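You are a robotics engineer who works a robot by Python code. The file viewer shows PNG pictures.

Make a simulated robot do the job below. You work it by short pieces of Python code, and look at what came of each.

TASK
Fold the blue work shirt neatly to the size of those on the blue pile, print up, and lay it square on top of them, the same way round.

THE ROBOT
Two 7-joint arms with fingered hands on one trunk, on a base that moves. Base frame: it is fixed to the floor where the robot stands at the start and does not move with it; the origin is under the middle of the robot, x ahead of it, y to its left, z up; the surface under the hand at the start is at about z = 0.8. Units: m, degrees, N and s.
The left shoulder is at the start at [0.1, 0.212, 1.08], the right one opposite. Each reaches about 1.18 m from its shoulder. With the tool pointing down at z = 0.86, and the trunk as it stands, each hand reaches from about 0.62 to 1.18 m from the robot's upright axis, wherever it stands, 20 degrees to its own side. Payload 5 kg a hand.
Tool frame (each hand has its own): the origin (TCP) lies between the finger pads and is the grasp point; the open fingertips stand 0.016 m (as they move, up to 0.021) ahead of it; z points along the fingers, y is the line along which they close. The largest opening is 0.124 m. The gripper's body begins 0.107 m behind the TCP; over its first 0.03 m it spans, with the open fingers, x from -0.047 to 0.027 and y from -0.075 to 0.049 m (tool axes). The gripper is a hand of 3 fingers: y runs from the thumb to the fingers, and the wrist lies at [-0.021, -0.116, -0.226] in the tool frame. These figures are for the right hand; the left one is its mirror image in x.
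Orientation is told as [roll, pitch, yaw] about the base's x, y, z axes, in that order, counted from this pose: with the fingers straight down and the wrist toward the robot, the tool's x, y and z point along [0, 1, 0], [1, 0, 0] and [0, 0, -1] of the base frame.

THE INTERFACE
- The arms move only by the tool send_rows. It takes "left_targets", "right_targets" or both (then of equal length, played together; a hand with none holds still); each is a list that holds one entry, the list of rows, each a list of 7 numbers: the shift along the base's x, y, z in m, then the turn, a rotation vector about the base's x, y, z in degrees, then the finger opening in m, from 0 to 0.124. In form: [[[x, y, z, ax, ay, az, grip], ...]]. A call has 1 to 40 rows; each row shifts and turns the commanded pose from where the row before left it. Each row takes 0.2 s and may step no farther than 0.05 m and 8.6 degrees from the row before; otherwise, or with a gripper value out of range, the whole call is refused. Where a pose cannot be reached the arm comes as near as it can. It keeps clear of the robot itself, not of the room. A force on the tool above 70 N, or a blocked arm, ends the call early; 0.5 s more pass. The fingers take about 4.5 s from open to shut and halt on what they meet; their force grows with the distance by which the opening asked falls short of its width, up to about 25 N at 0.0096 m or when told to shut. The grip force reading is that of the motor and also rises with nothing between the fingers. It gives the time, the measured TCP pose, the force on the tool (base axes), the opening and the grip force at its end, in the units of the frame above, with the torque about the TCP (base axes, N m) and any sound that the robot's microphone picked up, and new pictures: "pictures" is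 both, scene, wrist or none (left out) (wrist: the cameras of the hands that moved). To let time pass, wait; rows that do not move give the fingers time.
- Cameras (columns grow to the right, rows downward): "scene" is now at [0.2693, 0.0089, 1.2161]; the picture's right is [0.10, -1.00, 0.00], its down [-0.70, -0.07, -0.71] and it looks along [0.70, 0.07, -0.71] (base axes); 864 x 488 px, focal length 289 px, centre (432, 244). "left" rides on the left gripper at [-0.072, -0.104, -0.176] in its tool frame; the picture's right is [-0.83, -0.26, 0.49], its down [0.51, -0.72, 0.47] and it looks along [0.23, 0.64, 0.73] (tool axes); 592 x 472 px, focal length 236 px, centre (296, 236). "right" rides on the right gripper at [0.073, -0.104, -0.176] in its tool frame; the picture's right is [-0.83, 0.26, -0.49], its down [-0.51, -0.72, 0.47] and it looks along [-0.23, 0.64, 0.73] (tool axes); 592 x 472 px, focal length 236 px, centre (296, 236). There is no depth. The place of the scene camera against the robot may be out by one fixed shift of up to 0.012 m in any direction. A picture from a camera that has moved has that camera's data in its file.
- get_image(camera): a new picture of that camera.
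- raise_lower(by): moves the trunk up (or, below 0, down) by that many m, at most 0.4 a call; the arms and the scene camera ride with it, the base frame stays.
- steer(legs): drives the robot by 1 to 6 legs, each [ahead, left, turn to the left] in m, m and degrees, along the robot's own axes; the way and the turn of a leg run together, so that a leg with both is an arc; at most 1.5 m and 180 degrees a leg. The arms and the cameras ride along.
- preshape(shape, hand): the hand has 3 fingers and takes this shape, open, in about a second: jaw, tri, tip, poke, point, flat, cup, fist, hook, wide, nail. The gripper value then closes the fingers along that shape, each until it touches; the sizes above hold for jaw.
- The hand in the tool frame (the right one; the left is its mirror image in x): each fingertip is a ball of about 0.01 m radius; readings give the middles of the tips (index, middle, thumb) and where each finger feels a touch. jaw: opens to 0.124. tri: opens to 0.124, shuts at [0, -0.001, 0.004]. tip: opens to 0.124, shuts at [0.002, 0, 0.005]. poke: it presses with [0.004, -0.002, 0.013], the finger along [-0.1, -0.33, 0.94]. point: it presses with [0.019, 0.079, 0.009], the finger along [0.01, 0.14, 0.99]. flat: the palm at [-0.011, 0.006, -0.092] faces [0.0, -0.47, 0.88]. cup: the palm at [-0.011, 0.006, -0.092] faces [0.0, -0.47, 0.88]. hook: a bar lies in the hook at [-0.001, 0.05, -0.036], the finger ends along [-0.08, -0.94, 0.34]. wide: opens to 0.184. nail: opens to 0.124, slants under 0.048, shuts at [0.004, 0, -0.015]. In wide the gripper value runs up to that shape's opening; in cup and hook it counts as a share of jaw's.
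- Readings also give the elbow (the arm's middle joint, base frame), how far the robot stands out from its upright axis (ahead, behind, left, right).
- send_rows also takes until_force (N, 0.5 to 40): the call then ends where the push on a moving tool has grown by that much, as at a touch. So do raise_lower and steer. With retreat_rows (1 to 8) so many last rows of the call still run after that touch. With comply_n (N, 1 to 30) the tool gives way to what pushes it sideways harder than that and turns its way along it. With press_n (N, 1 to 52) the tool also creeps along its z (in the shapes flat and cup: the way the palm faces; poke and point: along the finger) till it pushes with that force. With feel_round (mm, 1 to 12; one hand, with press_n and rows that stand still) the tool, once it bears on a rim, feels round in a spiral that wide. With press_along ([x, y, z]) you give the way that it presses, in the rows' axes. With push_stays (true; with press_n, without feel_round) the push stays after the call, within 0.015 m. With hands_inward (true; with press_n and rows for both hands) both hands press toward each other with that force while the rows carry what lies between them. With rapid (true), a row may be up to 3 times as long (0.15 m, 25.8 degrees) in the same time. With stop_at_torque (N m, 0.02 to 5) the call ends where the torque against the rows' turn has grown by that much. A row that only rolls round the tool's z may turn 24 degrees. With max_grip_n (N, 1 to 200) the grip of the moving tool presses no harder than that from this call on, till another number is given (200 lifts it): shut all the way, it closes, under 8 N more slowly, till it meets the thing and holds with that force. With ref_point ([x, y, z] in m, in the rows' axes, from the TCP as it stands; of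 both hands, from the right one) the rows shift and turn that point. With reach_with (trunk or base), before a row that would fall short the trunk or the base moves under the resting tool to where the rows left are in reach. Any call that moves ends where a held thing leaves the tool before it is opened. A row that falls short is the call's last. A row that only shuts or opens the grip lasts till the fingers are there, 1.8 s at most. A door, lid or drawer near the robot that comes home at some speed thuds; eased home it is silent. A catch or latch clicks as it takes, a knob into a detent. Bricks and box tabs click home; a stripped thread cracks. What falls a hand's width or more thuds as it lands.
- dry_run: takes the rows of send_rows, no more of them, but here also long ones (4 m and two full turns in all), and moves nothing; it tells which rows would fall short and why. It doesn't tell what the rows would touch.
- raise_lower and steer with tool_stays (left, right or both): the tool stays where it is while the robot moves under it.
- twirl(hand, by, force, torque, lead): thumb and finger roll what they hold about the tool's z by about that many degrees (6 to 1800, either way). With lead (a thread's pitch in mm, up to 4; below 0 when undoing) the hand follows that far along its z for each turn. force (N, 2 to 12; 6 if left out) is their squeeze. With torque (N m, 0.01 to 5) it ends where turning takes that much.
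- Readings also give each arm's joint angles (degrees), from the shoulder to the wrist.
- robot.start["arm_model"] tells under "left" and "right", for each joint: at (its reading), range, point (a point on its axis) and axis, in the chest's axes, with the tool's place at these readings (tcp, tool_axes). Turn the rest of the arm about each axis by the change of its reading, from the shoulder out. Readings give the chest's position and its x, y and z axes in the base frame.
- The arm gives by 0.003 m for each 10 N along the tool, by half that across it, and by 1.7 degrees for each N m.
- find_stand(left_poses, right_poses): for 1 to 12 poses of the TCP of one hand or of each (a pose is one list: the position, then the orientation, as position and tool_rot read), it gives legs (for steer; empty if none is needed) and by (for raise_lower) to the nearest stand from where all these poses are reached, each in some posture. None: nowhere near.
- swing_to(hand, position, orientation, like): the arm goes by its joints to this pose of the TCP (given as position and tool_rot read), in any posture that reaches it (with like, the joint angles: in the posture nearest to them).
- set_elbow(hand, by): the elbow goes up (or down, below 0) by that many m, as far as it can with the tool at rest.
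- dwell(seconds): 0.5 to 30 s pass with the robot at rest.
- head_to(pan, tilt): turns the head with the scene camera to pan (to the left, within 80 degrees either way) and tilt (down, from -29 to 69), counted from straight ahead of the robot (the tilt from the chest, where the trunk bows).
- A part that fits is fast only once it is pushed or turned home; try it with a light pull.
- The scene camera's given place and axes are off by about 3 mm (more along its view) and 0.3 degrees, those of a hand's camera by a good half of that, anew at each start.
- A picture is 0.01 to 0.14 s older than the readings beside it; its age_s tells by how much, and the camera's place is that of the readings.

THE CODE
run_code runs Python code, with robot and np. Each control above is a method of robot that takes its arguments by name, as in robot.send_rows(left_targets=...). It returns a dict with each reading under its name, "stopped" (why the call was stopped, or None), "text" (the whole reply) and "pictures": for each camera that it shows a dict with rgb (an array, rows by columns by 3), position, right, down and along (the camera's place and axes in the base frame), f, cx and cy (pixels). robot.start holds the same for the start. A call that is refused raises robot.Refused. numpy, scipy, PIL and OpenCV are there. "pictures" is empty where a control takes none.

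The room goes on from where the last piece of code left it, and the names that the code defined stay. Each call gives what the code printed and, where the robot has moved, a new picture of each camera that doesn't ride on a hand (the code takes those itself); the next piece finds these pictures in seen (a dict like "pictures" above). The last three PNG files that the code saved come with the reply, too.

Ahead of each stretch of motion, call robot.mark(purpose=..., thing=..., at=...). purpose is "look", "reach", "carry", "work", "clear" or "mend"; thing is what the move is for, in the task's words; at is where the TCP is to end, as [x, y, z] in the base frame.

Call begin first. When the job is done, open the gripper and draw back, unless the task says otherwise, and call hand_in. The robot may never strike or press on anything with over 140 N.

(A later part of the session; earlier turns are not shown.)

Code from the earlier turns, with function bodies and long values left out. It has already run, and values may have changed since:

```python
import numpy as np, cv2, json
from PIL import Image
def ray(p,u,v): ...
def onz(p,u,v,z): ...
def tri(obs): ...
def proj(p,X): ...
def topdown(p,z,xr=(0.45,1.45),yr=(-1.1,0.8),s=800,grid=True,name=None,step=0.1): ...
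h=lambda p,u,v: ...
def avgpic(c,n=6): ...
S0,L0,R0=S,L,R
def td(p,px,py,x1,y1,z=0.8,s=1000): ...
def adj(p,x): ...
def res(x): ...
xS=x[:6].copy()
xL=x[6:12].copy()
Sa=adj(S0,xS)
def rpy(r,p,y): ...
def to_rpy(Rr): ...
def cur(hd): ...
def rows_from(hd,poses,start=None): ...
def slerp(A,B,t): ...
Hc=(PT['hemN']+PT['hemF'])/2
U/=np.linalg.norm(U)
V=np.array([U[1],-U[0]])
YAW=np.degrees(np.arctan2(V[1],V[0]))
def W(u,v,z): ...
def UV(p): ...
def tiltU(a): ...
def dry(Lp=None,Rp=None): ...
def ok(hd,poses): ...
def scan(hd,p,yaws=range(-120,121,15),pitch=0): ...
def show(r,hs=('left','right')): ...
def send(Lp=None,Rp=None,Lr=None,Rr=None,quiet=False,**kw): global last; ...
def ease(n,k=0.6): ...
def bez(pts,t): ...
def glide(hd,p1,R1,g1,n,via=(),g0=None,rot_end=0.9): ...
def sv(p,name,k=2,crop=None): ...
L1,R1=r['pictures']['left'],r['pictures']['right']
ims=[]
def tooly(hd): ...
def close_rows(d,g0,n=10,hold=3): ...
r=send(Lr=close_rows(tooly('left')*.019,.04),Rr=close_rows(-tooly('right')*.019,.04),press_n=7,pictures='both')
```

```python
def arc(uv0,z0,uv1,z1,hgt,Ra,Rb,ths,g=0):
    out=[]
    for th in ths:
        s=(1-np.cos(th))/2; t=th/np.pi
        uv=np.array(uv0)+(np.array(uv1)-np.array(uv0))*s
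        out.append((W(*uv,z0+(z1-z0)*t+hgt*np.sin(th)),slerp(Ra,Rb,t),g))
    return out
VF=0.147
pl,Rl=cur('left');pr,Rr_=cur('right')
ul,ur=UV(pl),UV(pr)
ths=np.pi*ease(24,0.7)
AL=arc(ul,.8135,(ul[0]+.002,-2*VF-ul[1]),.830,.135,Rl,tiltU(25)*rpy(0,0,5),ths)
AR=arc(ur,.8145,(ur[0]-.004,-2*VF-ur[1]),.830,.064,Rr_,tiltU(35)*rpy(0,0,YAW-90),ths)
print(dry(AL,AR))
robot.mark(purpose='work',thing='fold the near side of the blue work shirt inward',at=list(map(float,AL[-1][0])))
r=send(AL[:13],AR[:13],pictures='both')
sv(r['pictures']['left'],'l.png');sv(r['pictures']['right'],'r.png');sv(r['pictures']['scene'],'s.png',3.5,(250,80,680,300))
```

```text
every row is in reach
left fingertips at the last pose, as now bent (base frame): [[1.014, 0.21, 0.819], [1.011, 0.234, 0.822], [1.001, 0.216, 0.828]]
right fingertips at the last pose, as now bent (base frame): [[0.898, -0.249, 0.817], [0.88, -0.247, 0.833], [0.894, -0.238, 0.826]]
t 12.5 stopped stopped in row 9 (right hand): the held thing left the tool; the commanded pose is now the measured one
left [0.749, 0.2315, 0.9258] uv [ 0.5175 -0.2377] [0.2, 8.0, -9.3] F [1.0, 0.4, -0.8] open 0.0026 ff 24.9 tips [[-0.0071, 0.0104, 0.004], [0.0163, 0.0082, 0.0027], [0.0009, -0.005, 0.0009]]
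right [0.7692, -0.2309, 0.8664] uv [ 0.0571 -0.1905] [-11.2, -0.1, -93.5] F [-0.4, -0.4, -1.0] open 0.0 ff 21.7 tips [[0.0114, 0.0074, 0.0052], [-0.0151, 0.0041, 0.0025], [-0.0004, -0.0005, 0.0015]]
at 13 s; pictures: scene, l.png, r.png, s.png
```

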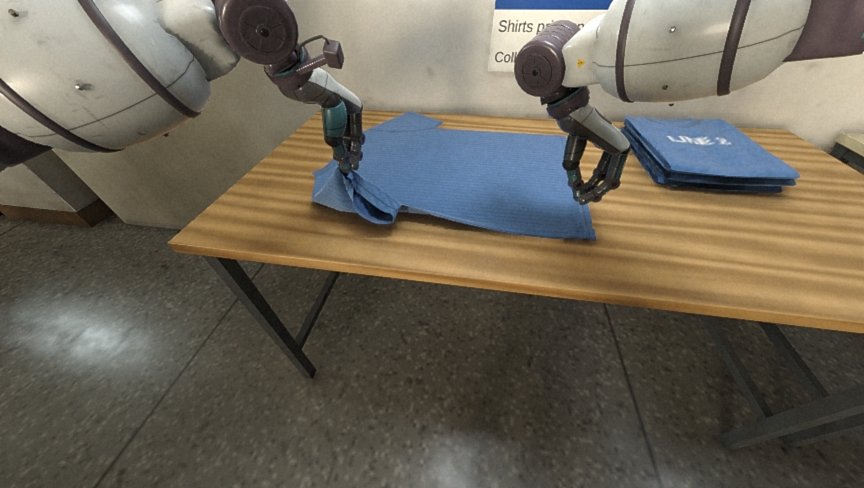

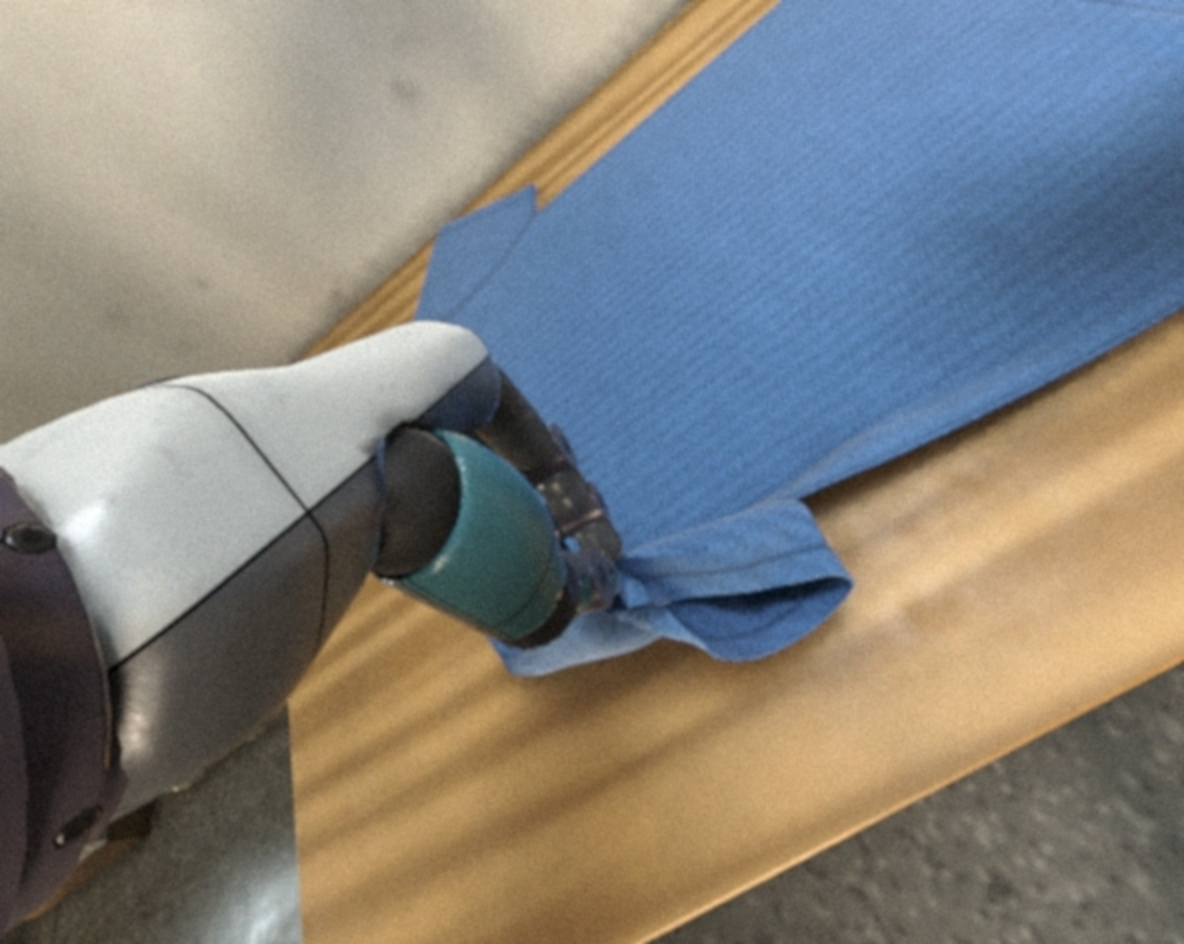

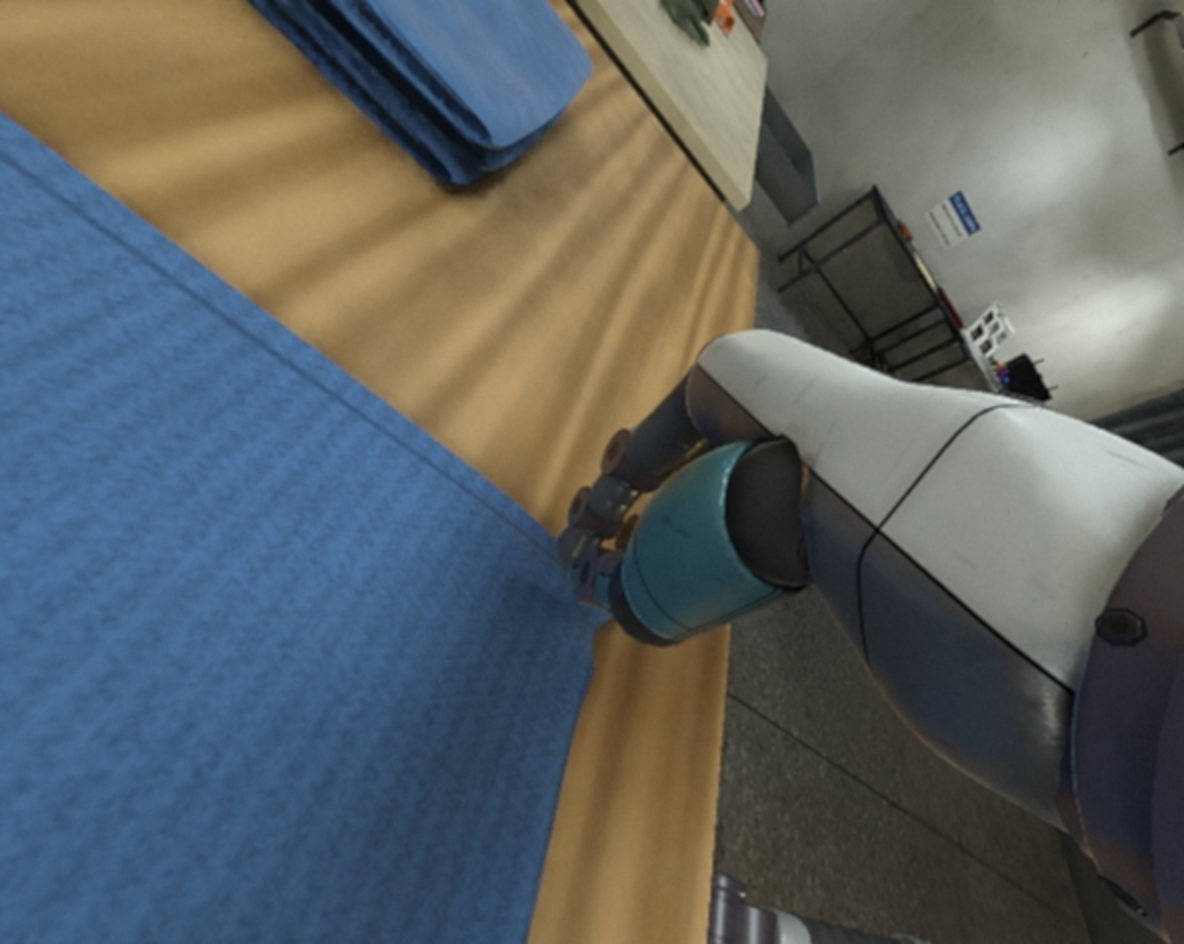

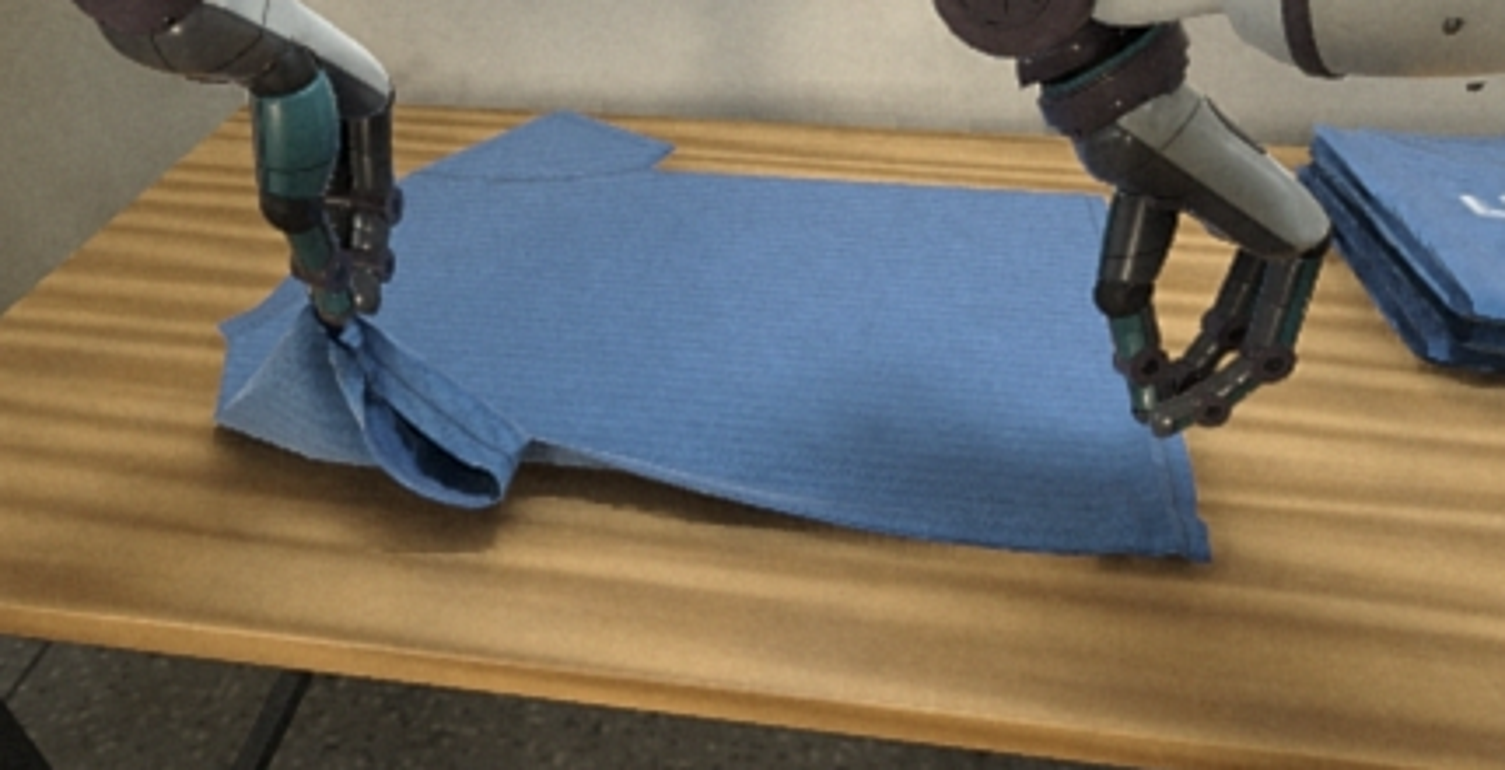

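```python
print(r['text'])
S=avgpic('scene');L=avgpic('left');R=avgpic('right')
sv(L,'l.png',6,(240,230,440,360))
def tduv(p,z,name=None,ur=(-0.15,0.8),vr=(-0.45,0.45),s=1200,step=0.05,lines=()):
    Hh=int((vr[1]-vr[0])*s);Ww=int((ur[1]-ur[0])*s)
    vs=vr[1]-(np.arange(Hh)+.5)/s; us=ur[1]-(np.arange(Ww)+.5)/s
    X=np.zeros((Hh,Ww,3)); X[...,:2]=Hc+us[None,:,None]*U+vs[:,None,None]*V; X[...,2]=z
    u,v=proj(p,X); u[((X-p['position'])@p['along'])<=0]=-10
    im=cv2.remap(np.ascontiguousarray(p['rgb']),(u-.5).astype(np.float32),(v-.5).astype(np.float32),cv2.INTER_CUBIC)
    ov=im.copy()
    for x in np.arange(np.ceil(vr[0]/step)*step,vr[1],step):
        rr=int((vr[1]-x)*s); cv2.line(ov,(0,rr),(Ww,rr),(255,255,255),1)
        for q in(im,ov): cv2.putText(q,f'{x:.2f}',(2,rr-2),0,0.42,(255,255,0),1)
    for y in np.arange(np.ceil(ur[0]/step)*step,ur[1],step):
        c=int((ur[1]-y)*s); cv2.line(ov,(c,0),(c,Hh),(255,255,255),1)
        for q in(im,ov): cv2.putText(q,f'{y:.2f}',(c+2,12),0,0.42,(255,255,0),1)
    for x in lines:
        rr=int((vr[1]-x)*s); cv2.line(ov,(0,rr),(Ww,rr),(255,0,0),2)
    im=cv2.addWeighted(im,.75,ov,.25,0)
    if name: Image.fromarray(im).save(name)
    return im
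tduv(adj(S,xS),0.802,'t.png',lines=(-VF,VF))
sv(S,'s.png',8,(520,160,660,260))
```

```text
time_s: 12.5
left_position: [0.749, 0.2315, 0.9258]
left_tool_rot: [0.2, 8.0, -9.3]
left_ft_force: [1.0, 0.4, -0.8]
left_ft_torque: [-0.09, 0.13, -0.05]
left_opening: 0.0026
left_finger_force: 24.9
left_shape: jaw
left_fingertips: [[-0.0071, 0.0104, 0.004], [0.0163, 0.0082, 0.0027], [0.0009, -0.005, 0.0009]]
left_joint angles: [121.4, 57.0, -72.7, 111.6, 71.8, -82.3, 44.0]
left_elbow: [0.3901, 0.5942, 1.0639]
right_position: [0.7692, -0.2309, 0.8664]
right_tool_rot: [-11.2, -0.1, -93.5]
right_ft_force: [-0.4, -0.4, -1.0]
right_ft_torque: [-0.01, -0.06, 0.03]
right_opening: 0.0
right_finger_force: 21.7
right_shape: jaw
right_fingertips: [[0.0114, 0.0074, 0.0052], [-0.0151, 0.0041, 0.0025], [-0.0004, -0.0005, 0.0015]]
right_joint angles: [147.2, 30.5, -119.3, 89.5, -84.6, 108.7, -38.9]
right_elbow: [0.5069, -0.4281, 1.2139]
left joints allow a turn about the tool's z of: [200.0, -150.0]
right joints allow a turn about the tool's z of: [230.0, -130.0]
trunk travel left (down, up): [-0.268, 0.296]
robot x, y, heading: [-0.0036, -0.0037, 0.2]
stands out: [0.9, 0.3, 0.68, 0.52]
chest position: [0.0852, -0.0001, 1.091]
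chest axes: [[0.8032, 0.0001, -0.5957], [0.0, 1.0, 0.0002], [0.5957, -0.0001, 0.8032]]
head pan, tilt: [5.7, 44.9]
stopped in row 9 (right hand): the held thing left the tool; the commanded pose is now the measured one
at 14 s; pictures: l.png, t.png, s.png
```

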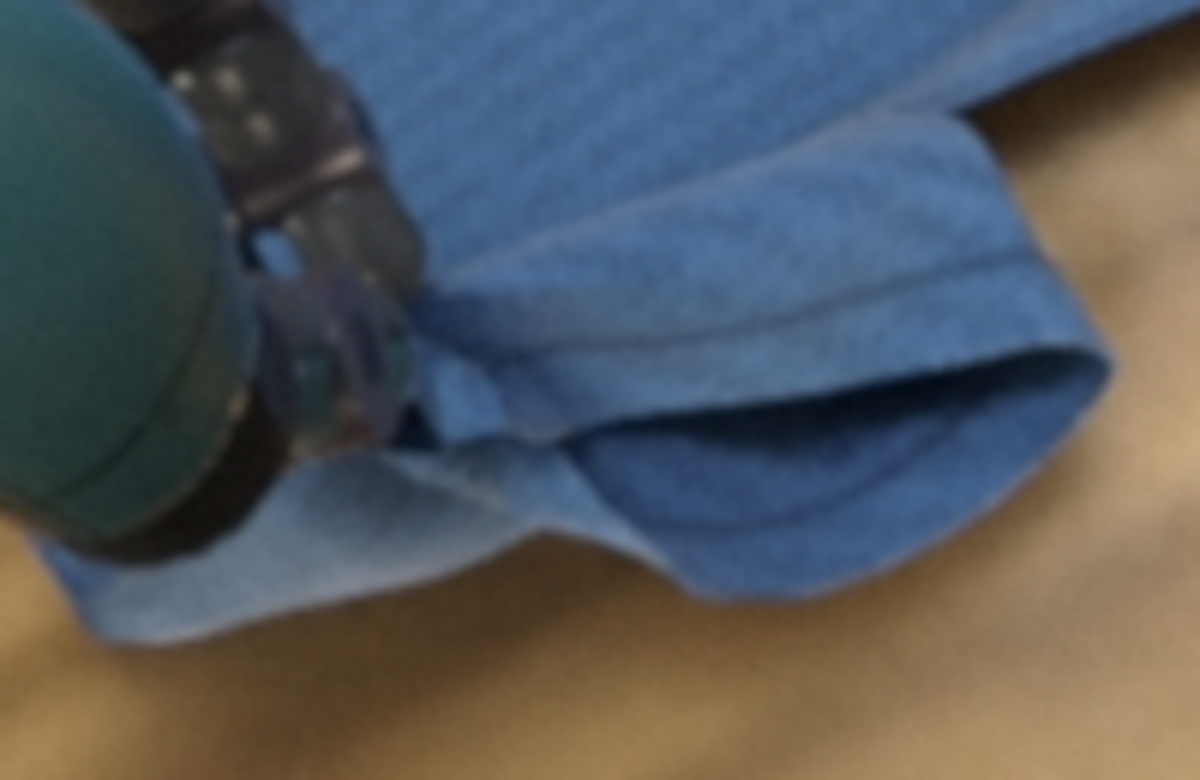

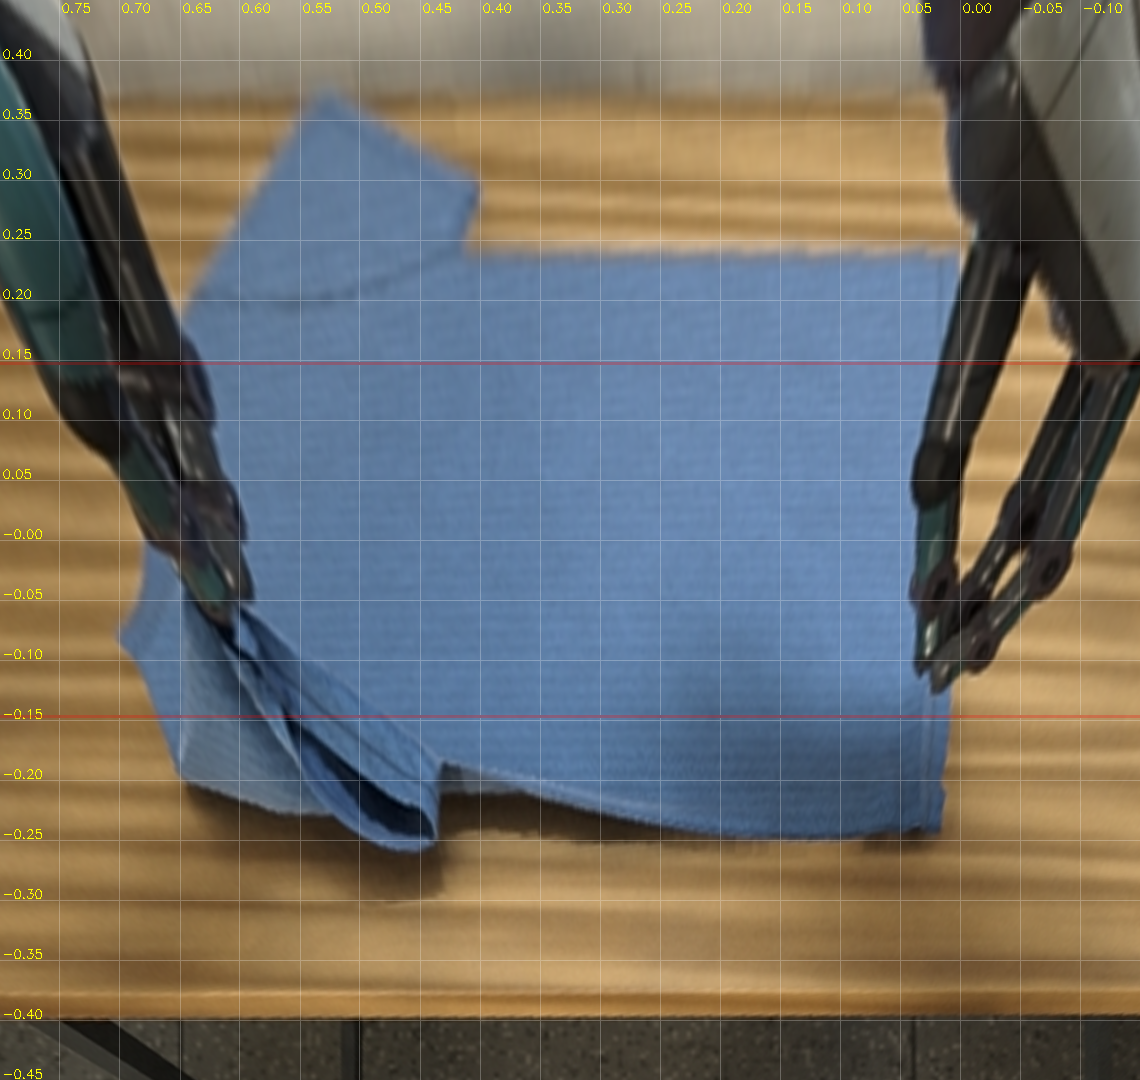

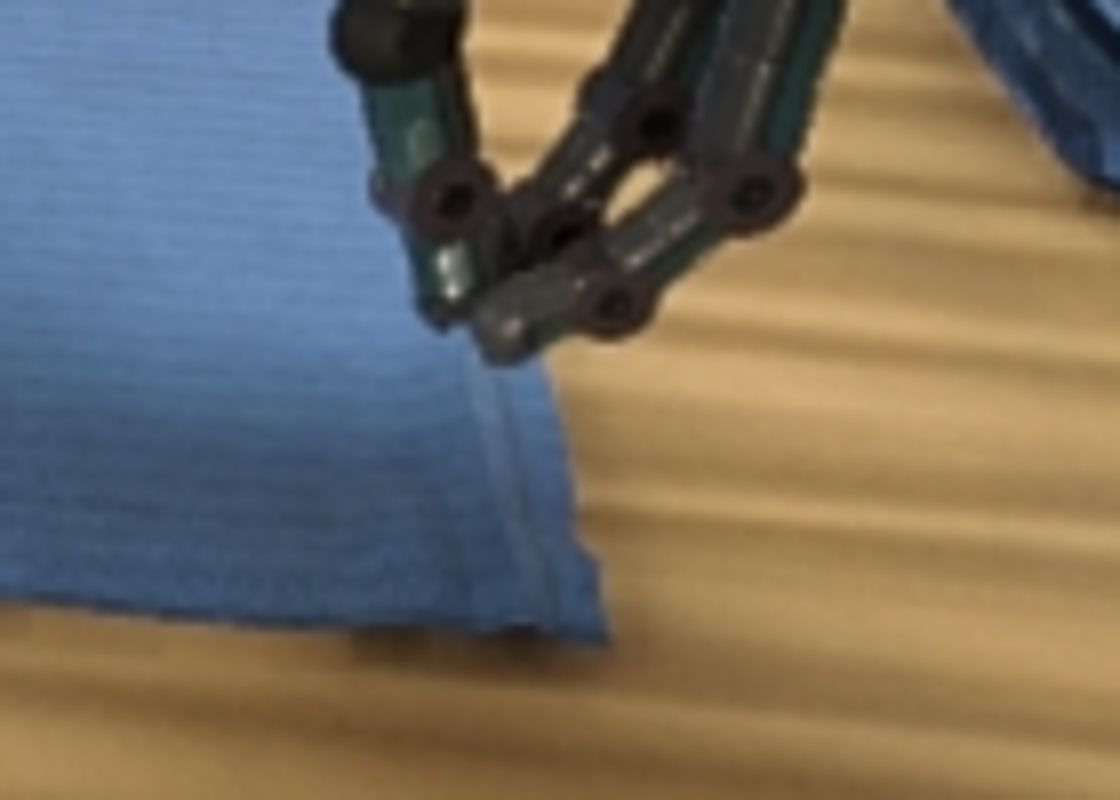

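```python
g=.064
tgt=W(.070,-.226,.821)
robot.mark(purpose='mend',thing='pinch the near hem corner of the blue work shirt again',at=list(map(float,W(.10,-.226,.814))))
Rp=glide('right',tgt,rpy(0,0,YAW-90),g,12,via=[tgt+[0,0,.04]],rot_end=.7)
r=send(Rp=Rp)
r=send(Rr=[[0,0,-.003,0,0,0,g]]*2+[[0,0,0,0,0,0,g]]*3,press_n=9,pictures='both')
sv(r['pictures']['right'],'r0.png',3,(150,150,400,400)); a=r['pictures']['scene']
r=send(Rr=close_rows(-tooly('right')*.031,g,n=16),press_n=9,pictures='both')
sv(r['pictures']['right'],'r.png',3,(150,150,400,400))
Image.fromarray(np.hstack([cv2.resize(p['rgb'][170:260,520:650],None,fx=6,fy=6,interpolation=cv2.INTER_CUBIC) for p in (a,r['pictures']['scene'])])).save('s.png')
show(r,['left'])
```

```text
t 16.4 stopped None
right [0.7336, -0.2153, 0.8212] uv [ 0.0706 -0.2269] [-0.2, 0.2, -93.3] F [-0.1, -0.2, -0.2] open 0.0644 ff 0.0 tips [[0.0084, 0.0422, 0.0057], [-0.0152, 0.0423, 0.0047], [0.0005, -0.0431, 0.0029]]
t 17.9 stopped None
right [0.7333, -0.2156, 0.8143] uv [ 0.0703 -0.2272] [0.0, 0.2, -93.3] F [0.0, 0.0, 10.5] open 0.0647 ff 0.0 tips [[0.0083, 0.0422, 0.0047], [-0.0146, 0.0413, 0.0048], [-0.0004, -0.042, 0.0036]]
t 22.0 stopped None
right [0.7358, -0.1861, 0.8126] uv [ 0.0999 -0.2265] [0.2, -0.3, -93.3] F [0.7, -2.3, 9.7] open 0.0139 ff 25.2 tips [[0.0091, 0.0138, 0.0039], [-0.0155, 0.0127, 0.0026], [0.0015, -0.0054, -0.0002]]
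t 22.0 stopped None
left [0.7477, 0.2316, 0.927] uv [ 0.5176 -0.239 ] [0.3, 7.7, -9.3] F [0.5, 0.3, -0.6] open 0.0026 ff 24.8 tips [[-0.0071, 0.0104, 0.004], [0.0163, 0.0082, 0.0027], [0.0009, -0.005, 0.0009]]
at 22 s; pictures: scene, r0.png, r.png, s.png
```

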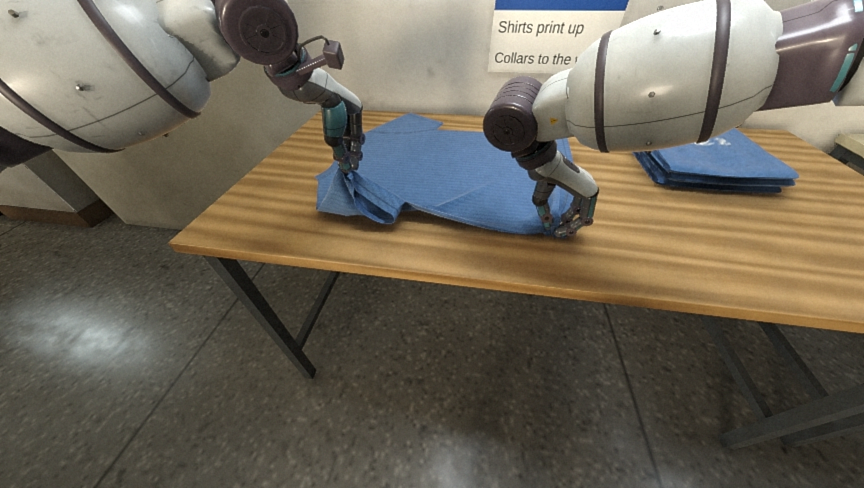

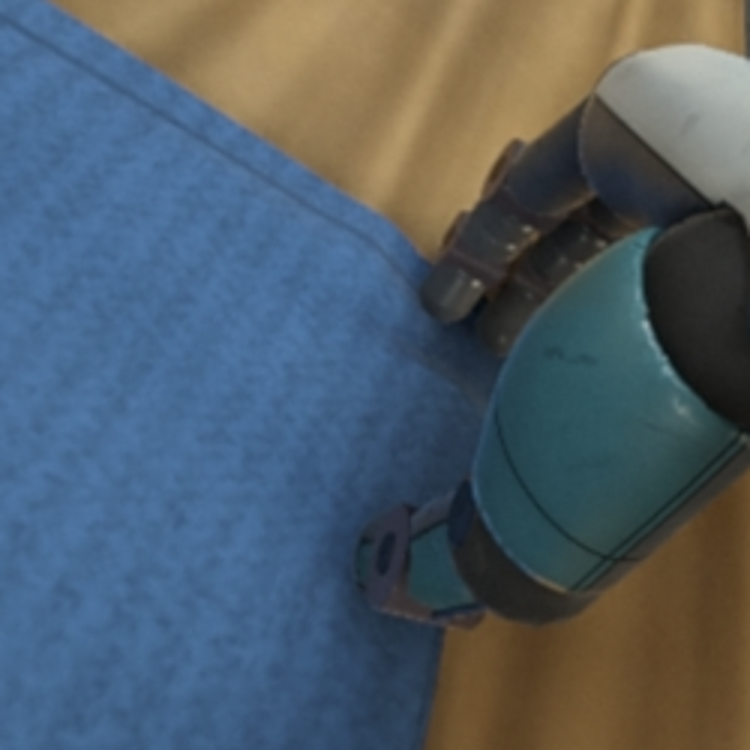

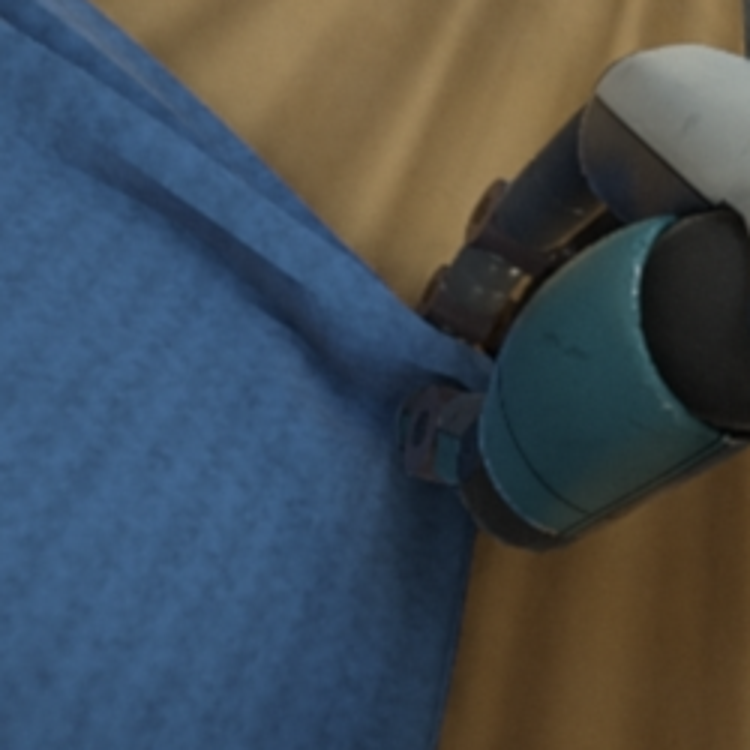

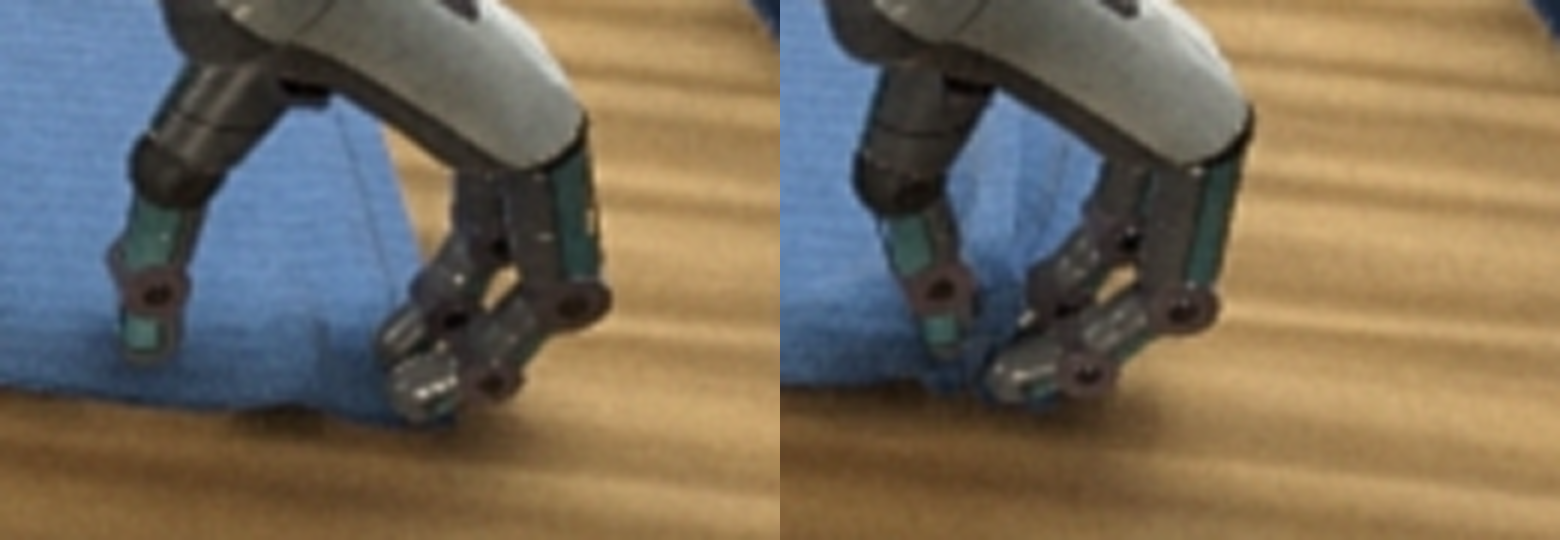

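```python
S=avgpic('scene',3)
tduv(adj(S,xS),0.802,'t.png',lines=(-VF,VF))
sv(S,'s.png',3.5,(250,80,680,300))
sv(robot.get_image(camera='left')['pictures']['left'],'l.png')
```

```text
at 22 s; pictures: t.png, s.png, l.png
```

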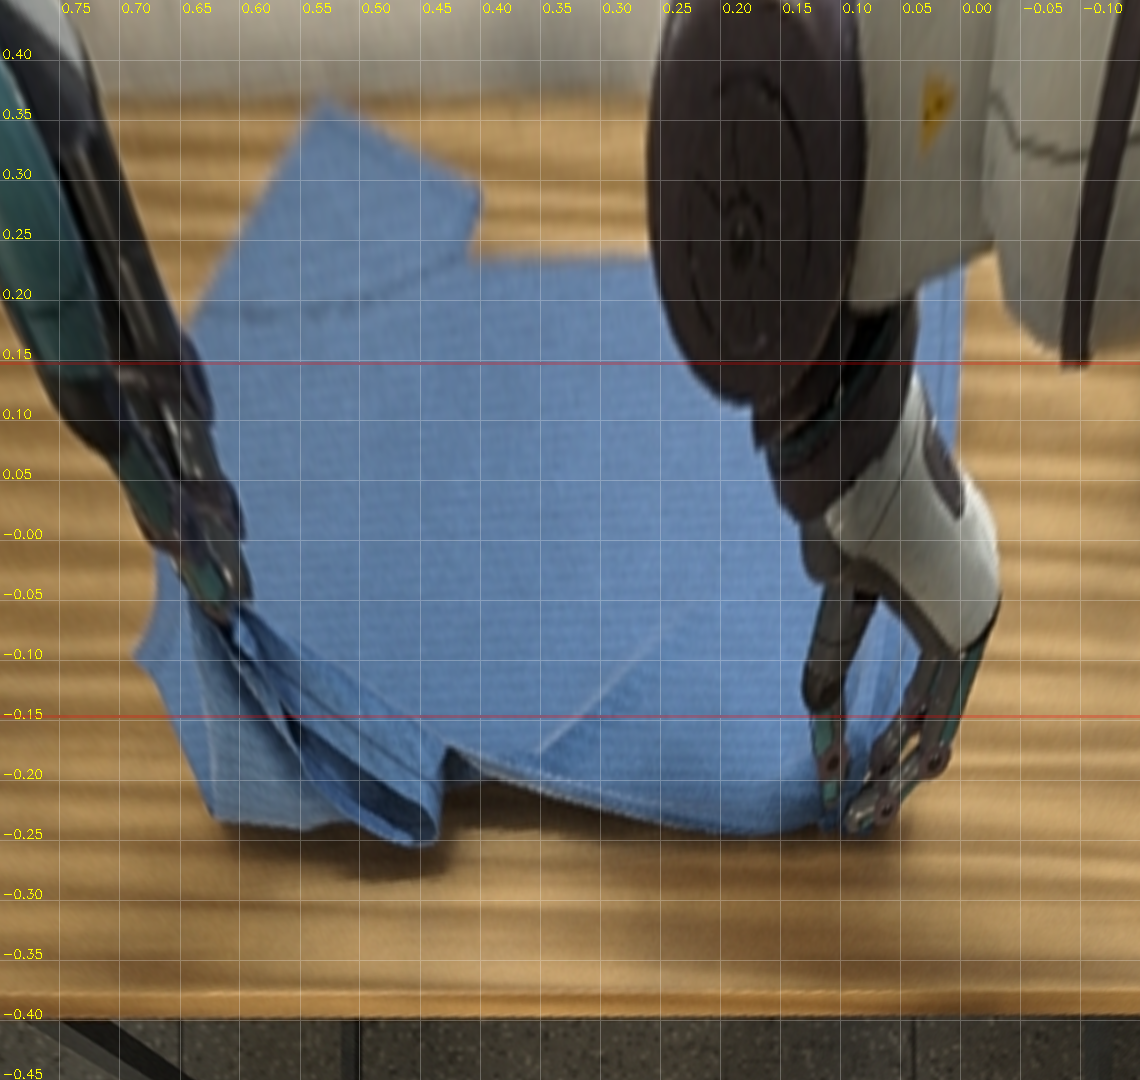

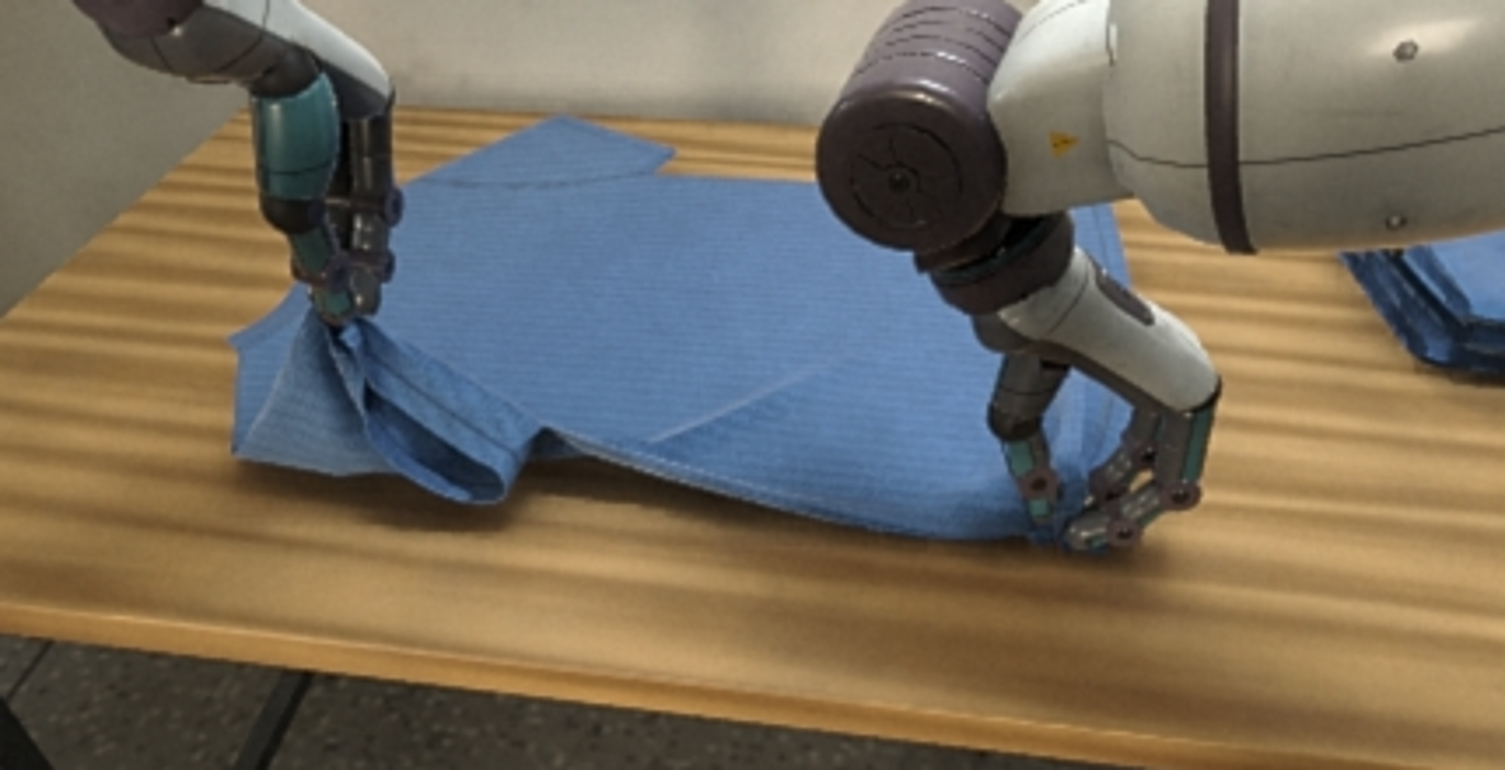

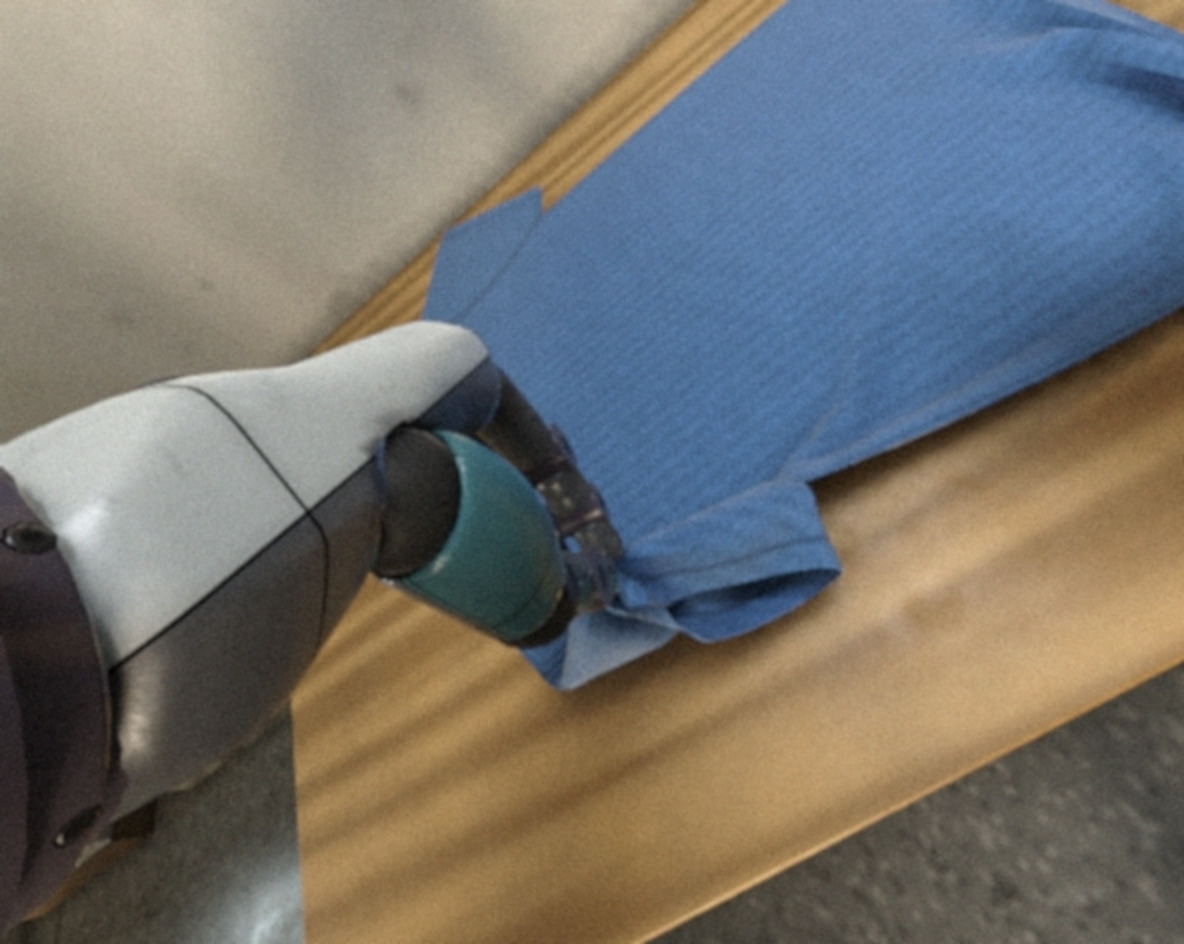

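```python
pl,Rl=cur('left');pr,Rr_=cur('right'); ur=UV(pr)
thR=np.pi*ease(26,0.7)
AR=arc(ur,.8135,(.090,-.068),.832,.064,Rr_,tiltU(35)*rpy(0,0,YAW-90),thR)
th0=np.radians(58)
thL=np.array([th0+ (np.pi-th0)*0 if t<np.radians(20) else max(t,th0+ (np.radians(90)-th0)*((t-np.radians(20))/np.radians(70))**2) if t<np.radians(90) else t for t in thR])
base=arc((.515,-.325),.8135,(.509,.007),.830,.133,rpy(0,0,-15.4),tiltU(25)*rpy(0,0,5),thL)
off=pl-base[0][0]; print(off,np.degrees(thL).round())
AL=[(p+off*max(0,1-(t-th0)/np.radians(50)),Rq,g_) for (p,Rq,g_),t in zip(base,thL)]
print(dry(AL,AR))
robot.mark(purpose='work',thing='fold the near side of the blue work shirt inward',at=list(map(float,AL[-1][0])))
r=send(AL[:16],AR[:16],pictures='both')
sv(r['pictures']['left'],'l.png');sv(r['pictures']['right'],'r.png');sv(r['pictures']['scene'],'s.png',3.5,(250,80,680,300))
```

```text
[ 0.0082  0.0035 -0.0046] [ 58.  58.  58.  58.  58.  59.  60.  62.  65.  70.  75.  82.  90.  99. 109. 118. 126. 135. 143. 151. 157. 164. 169. 174. 177. 180.]
right hand would fall short: row 25 (row 25: joint 3, 6 at its end (1 is at the shoulder); short by 0.004 m and 1.0 degrees; another posture of the arm reaches the last pose; with reach_with the robot looks for a place from which the rows are in reach)
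left fingertips at the last pose, as now bent (base frame): [[1.001, 0.202, 0.821], [0.998, 0.225, 0.824], [0.989, 0.208, 0.831]]
right fingertips at the last pose, as now bent (base frame): [[0.898, -0.219, 0.819], [0.878, -0.217, 0.834], [0.895, -0.199, 0.826]]
t 26.3 stopped None
left [0.9059, 0.2154, 0.9403] uv [ 0.5106 -0.0801] [1.4, 16.6, -1.9] F [1.2, 0.3, -0.7] open 0.0026 ff 25.2 tips [[-0.0071, 0.0104, 0.004], [0.0163, 0.0082, 0.0027], [0.0009, -0.005, 0.0009]]
right [0.8517, -0.2, 0.8776] uv [ 0.0928 -0.1099] [-22.6, 0.2, -93.5] F [-0.9, 0.0, -0.5] open 0.0135 ff 25.1 tips [[0.0091, 0.0138, 0.0039], [-0.0152, 0.0128, 0.0032], [0.0015, -0.0054, -0.0002]]
at 26 s; pictures: scene, l.png, r.png, s.png
```

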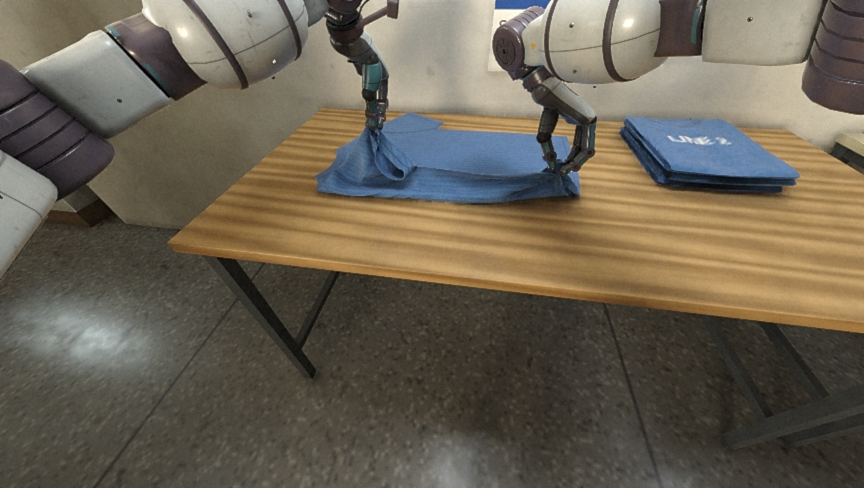

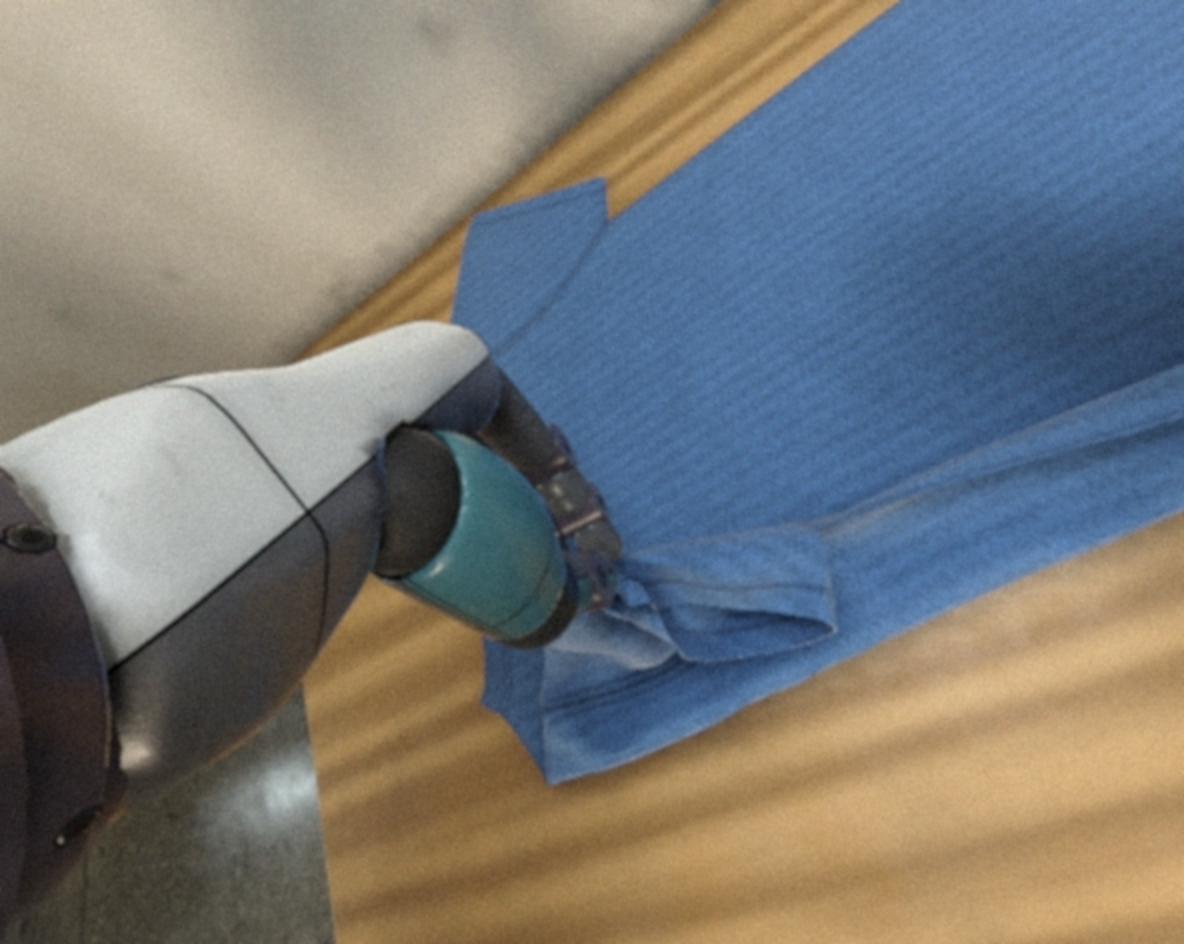

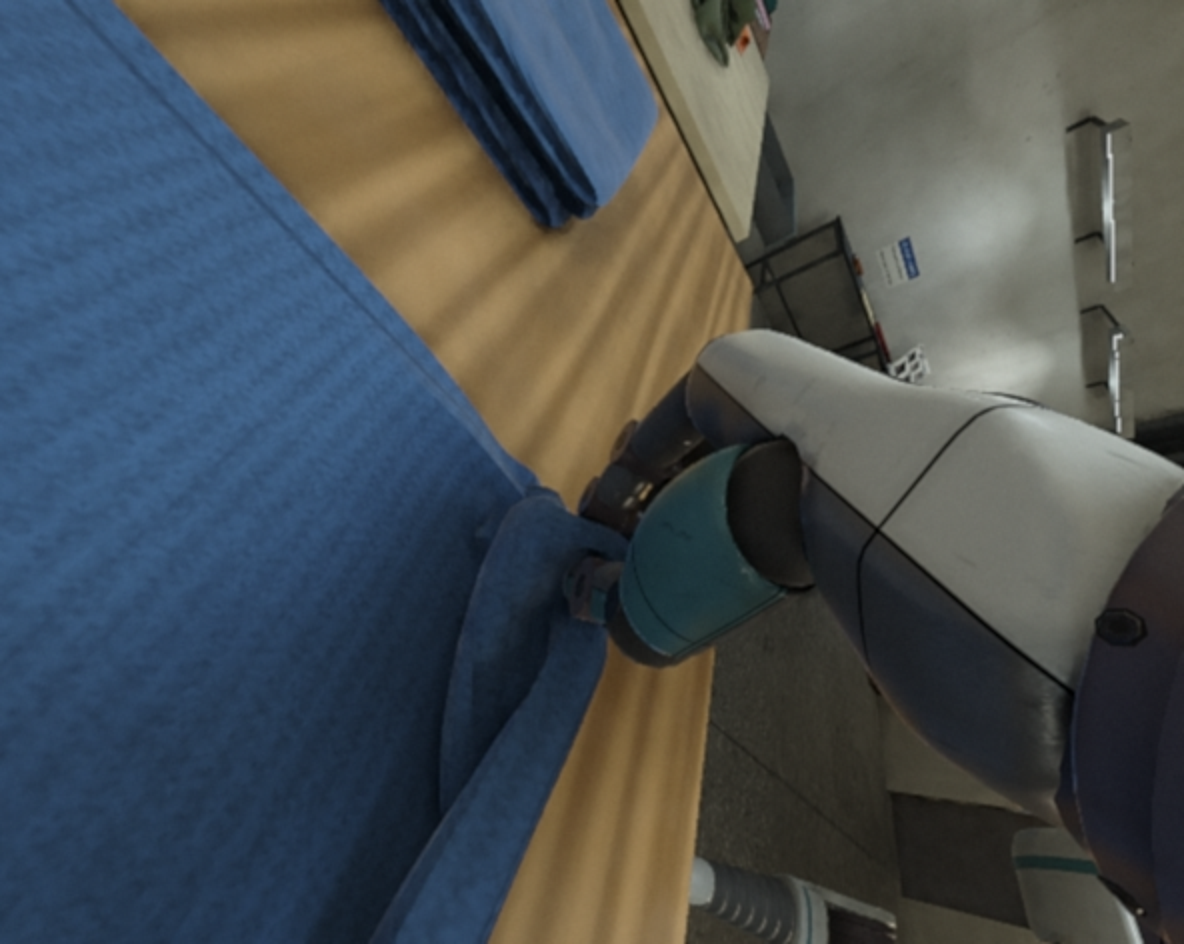

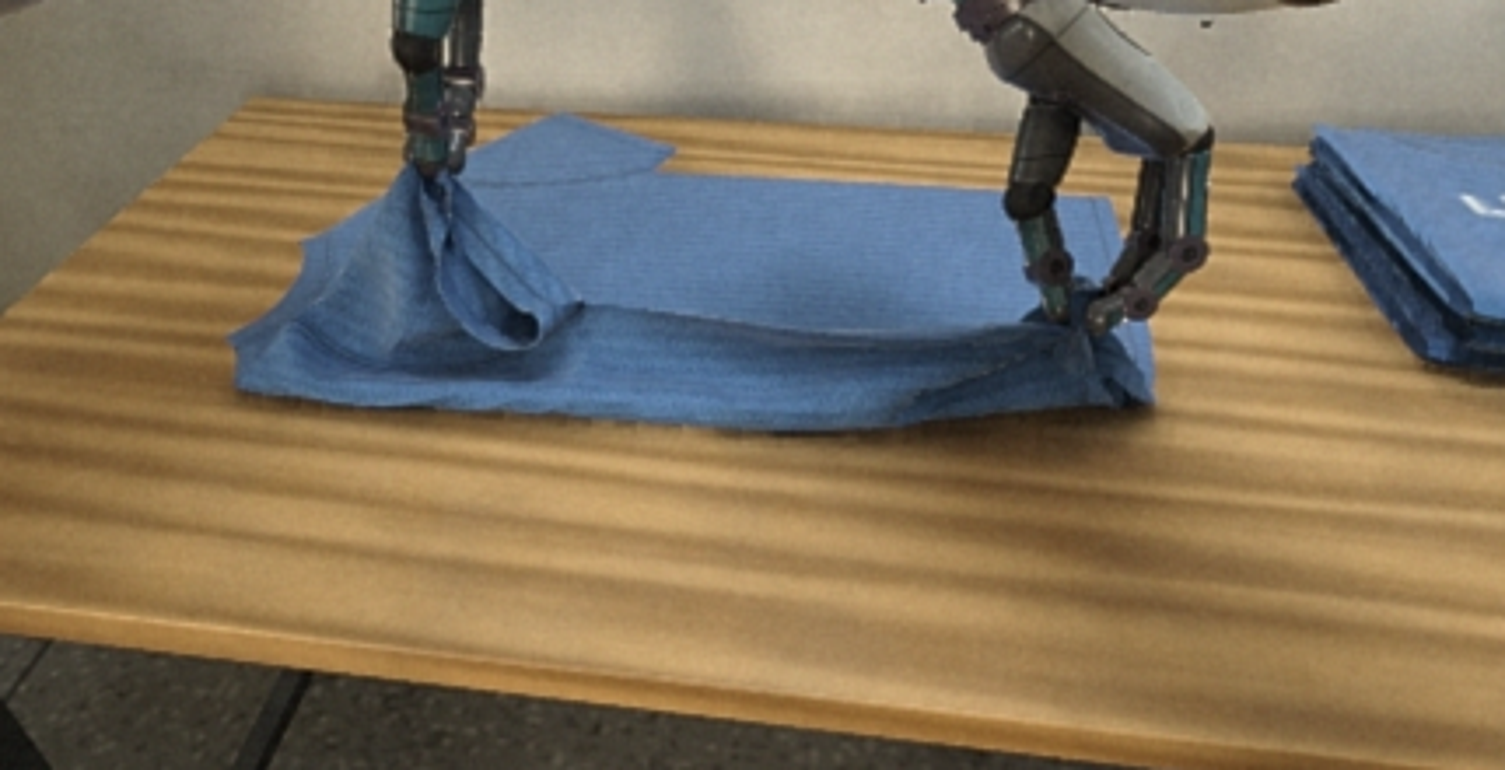

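```python
S=avgpic('scene',3)
tduv(adj(S,xS),0.804,'t.png',lines=(-VF,VF))
tduv(adj(r['pictures']['left'],xL),0.804,'tl.png',lines=(-VF,VF))
```

```text
at 27 s; pictures: t.png, tl.png
```

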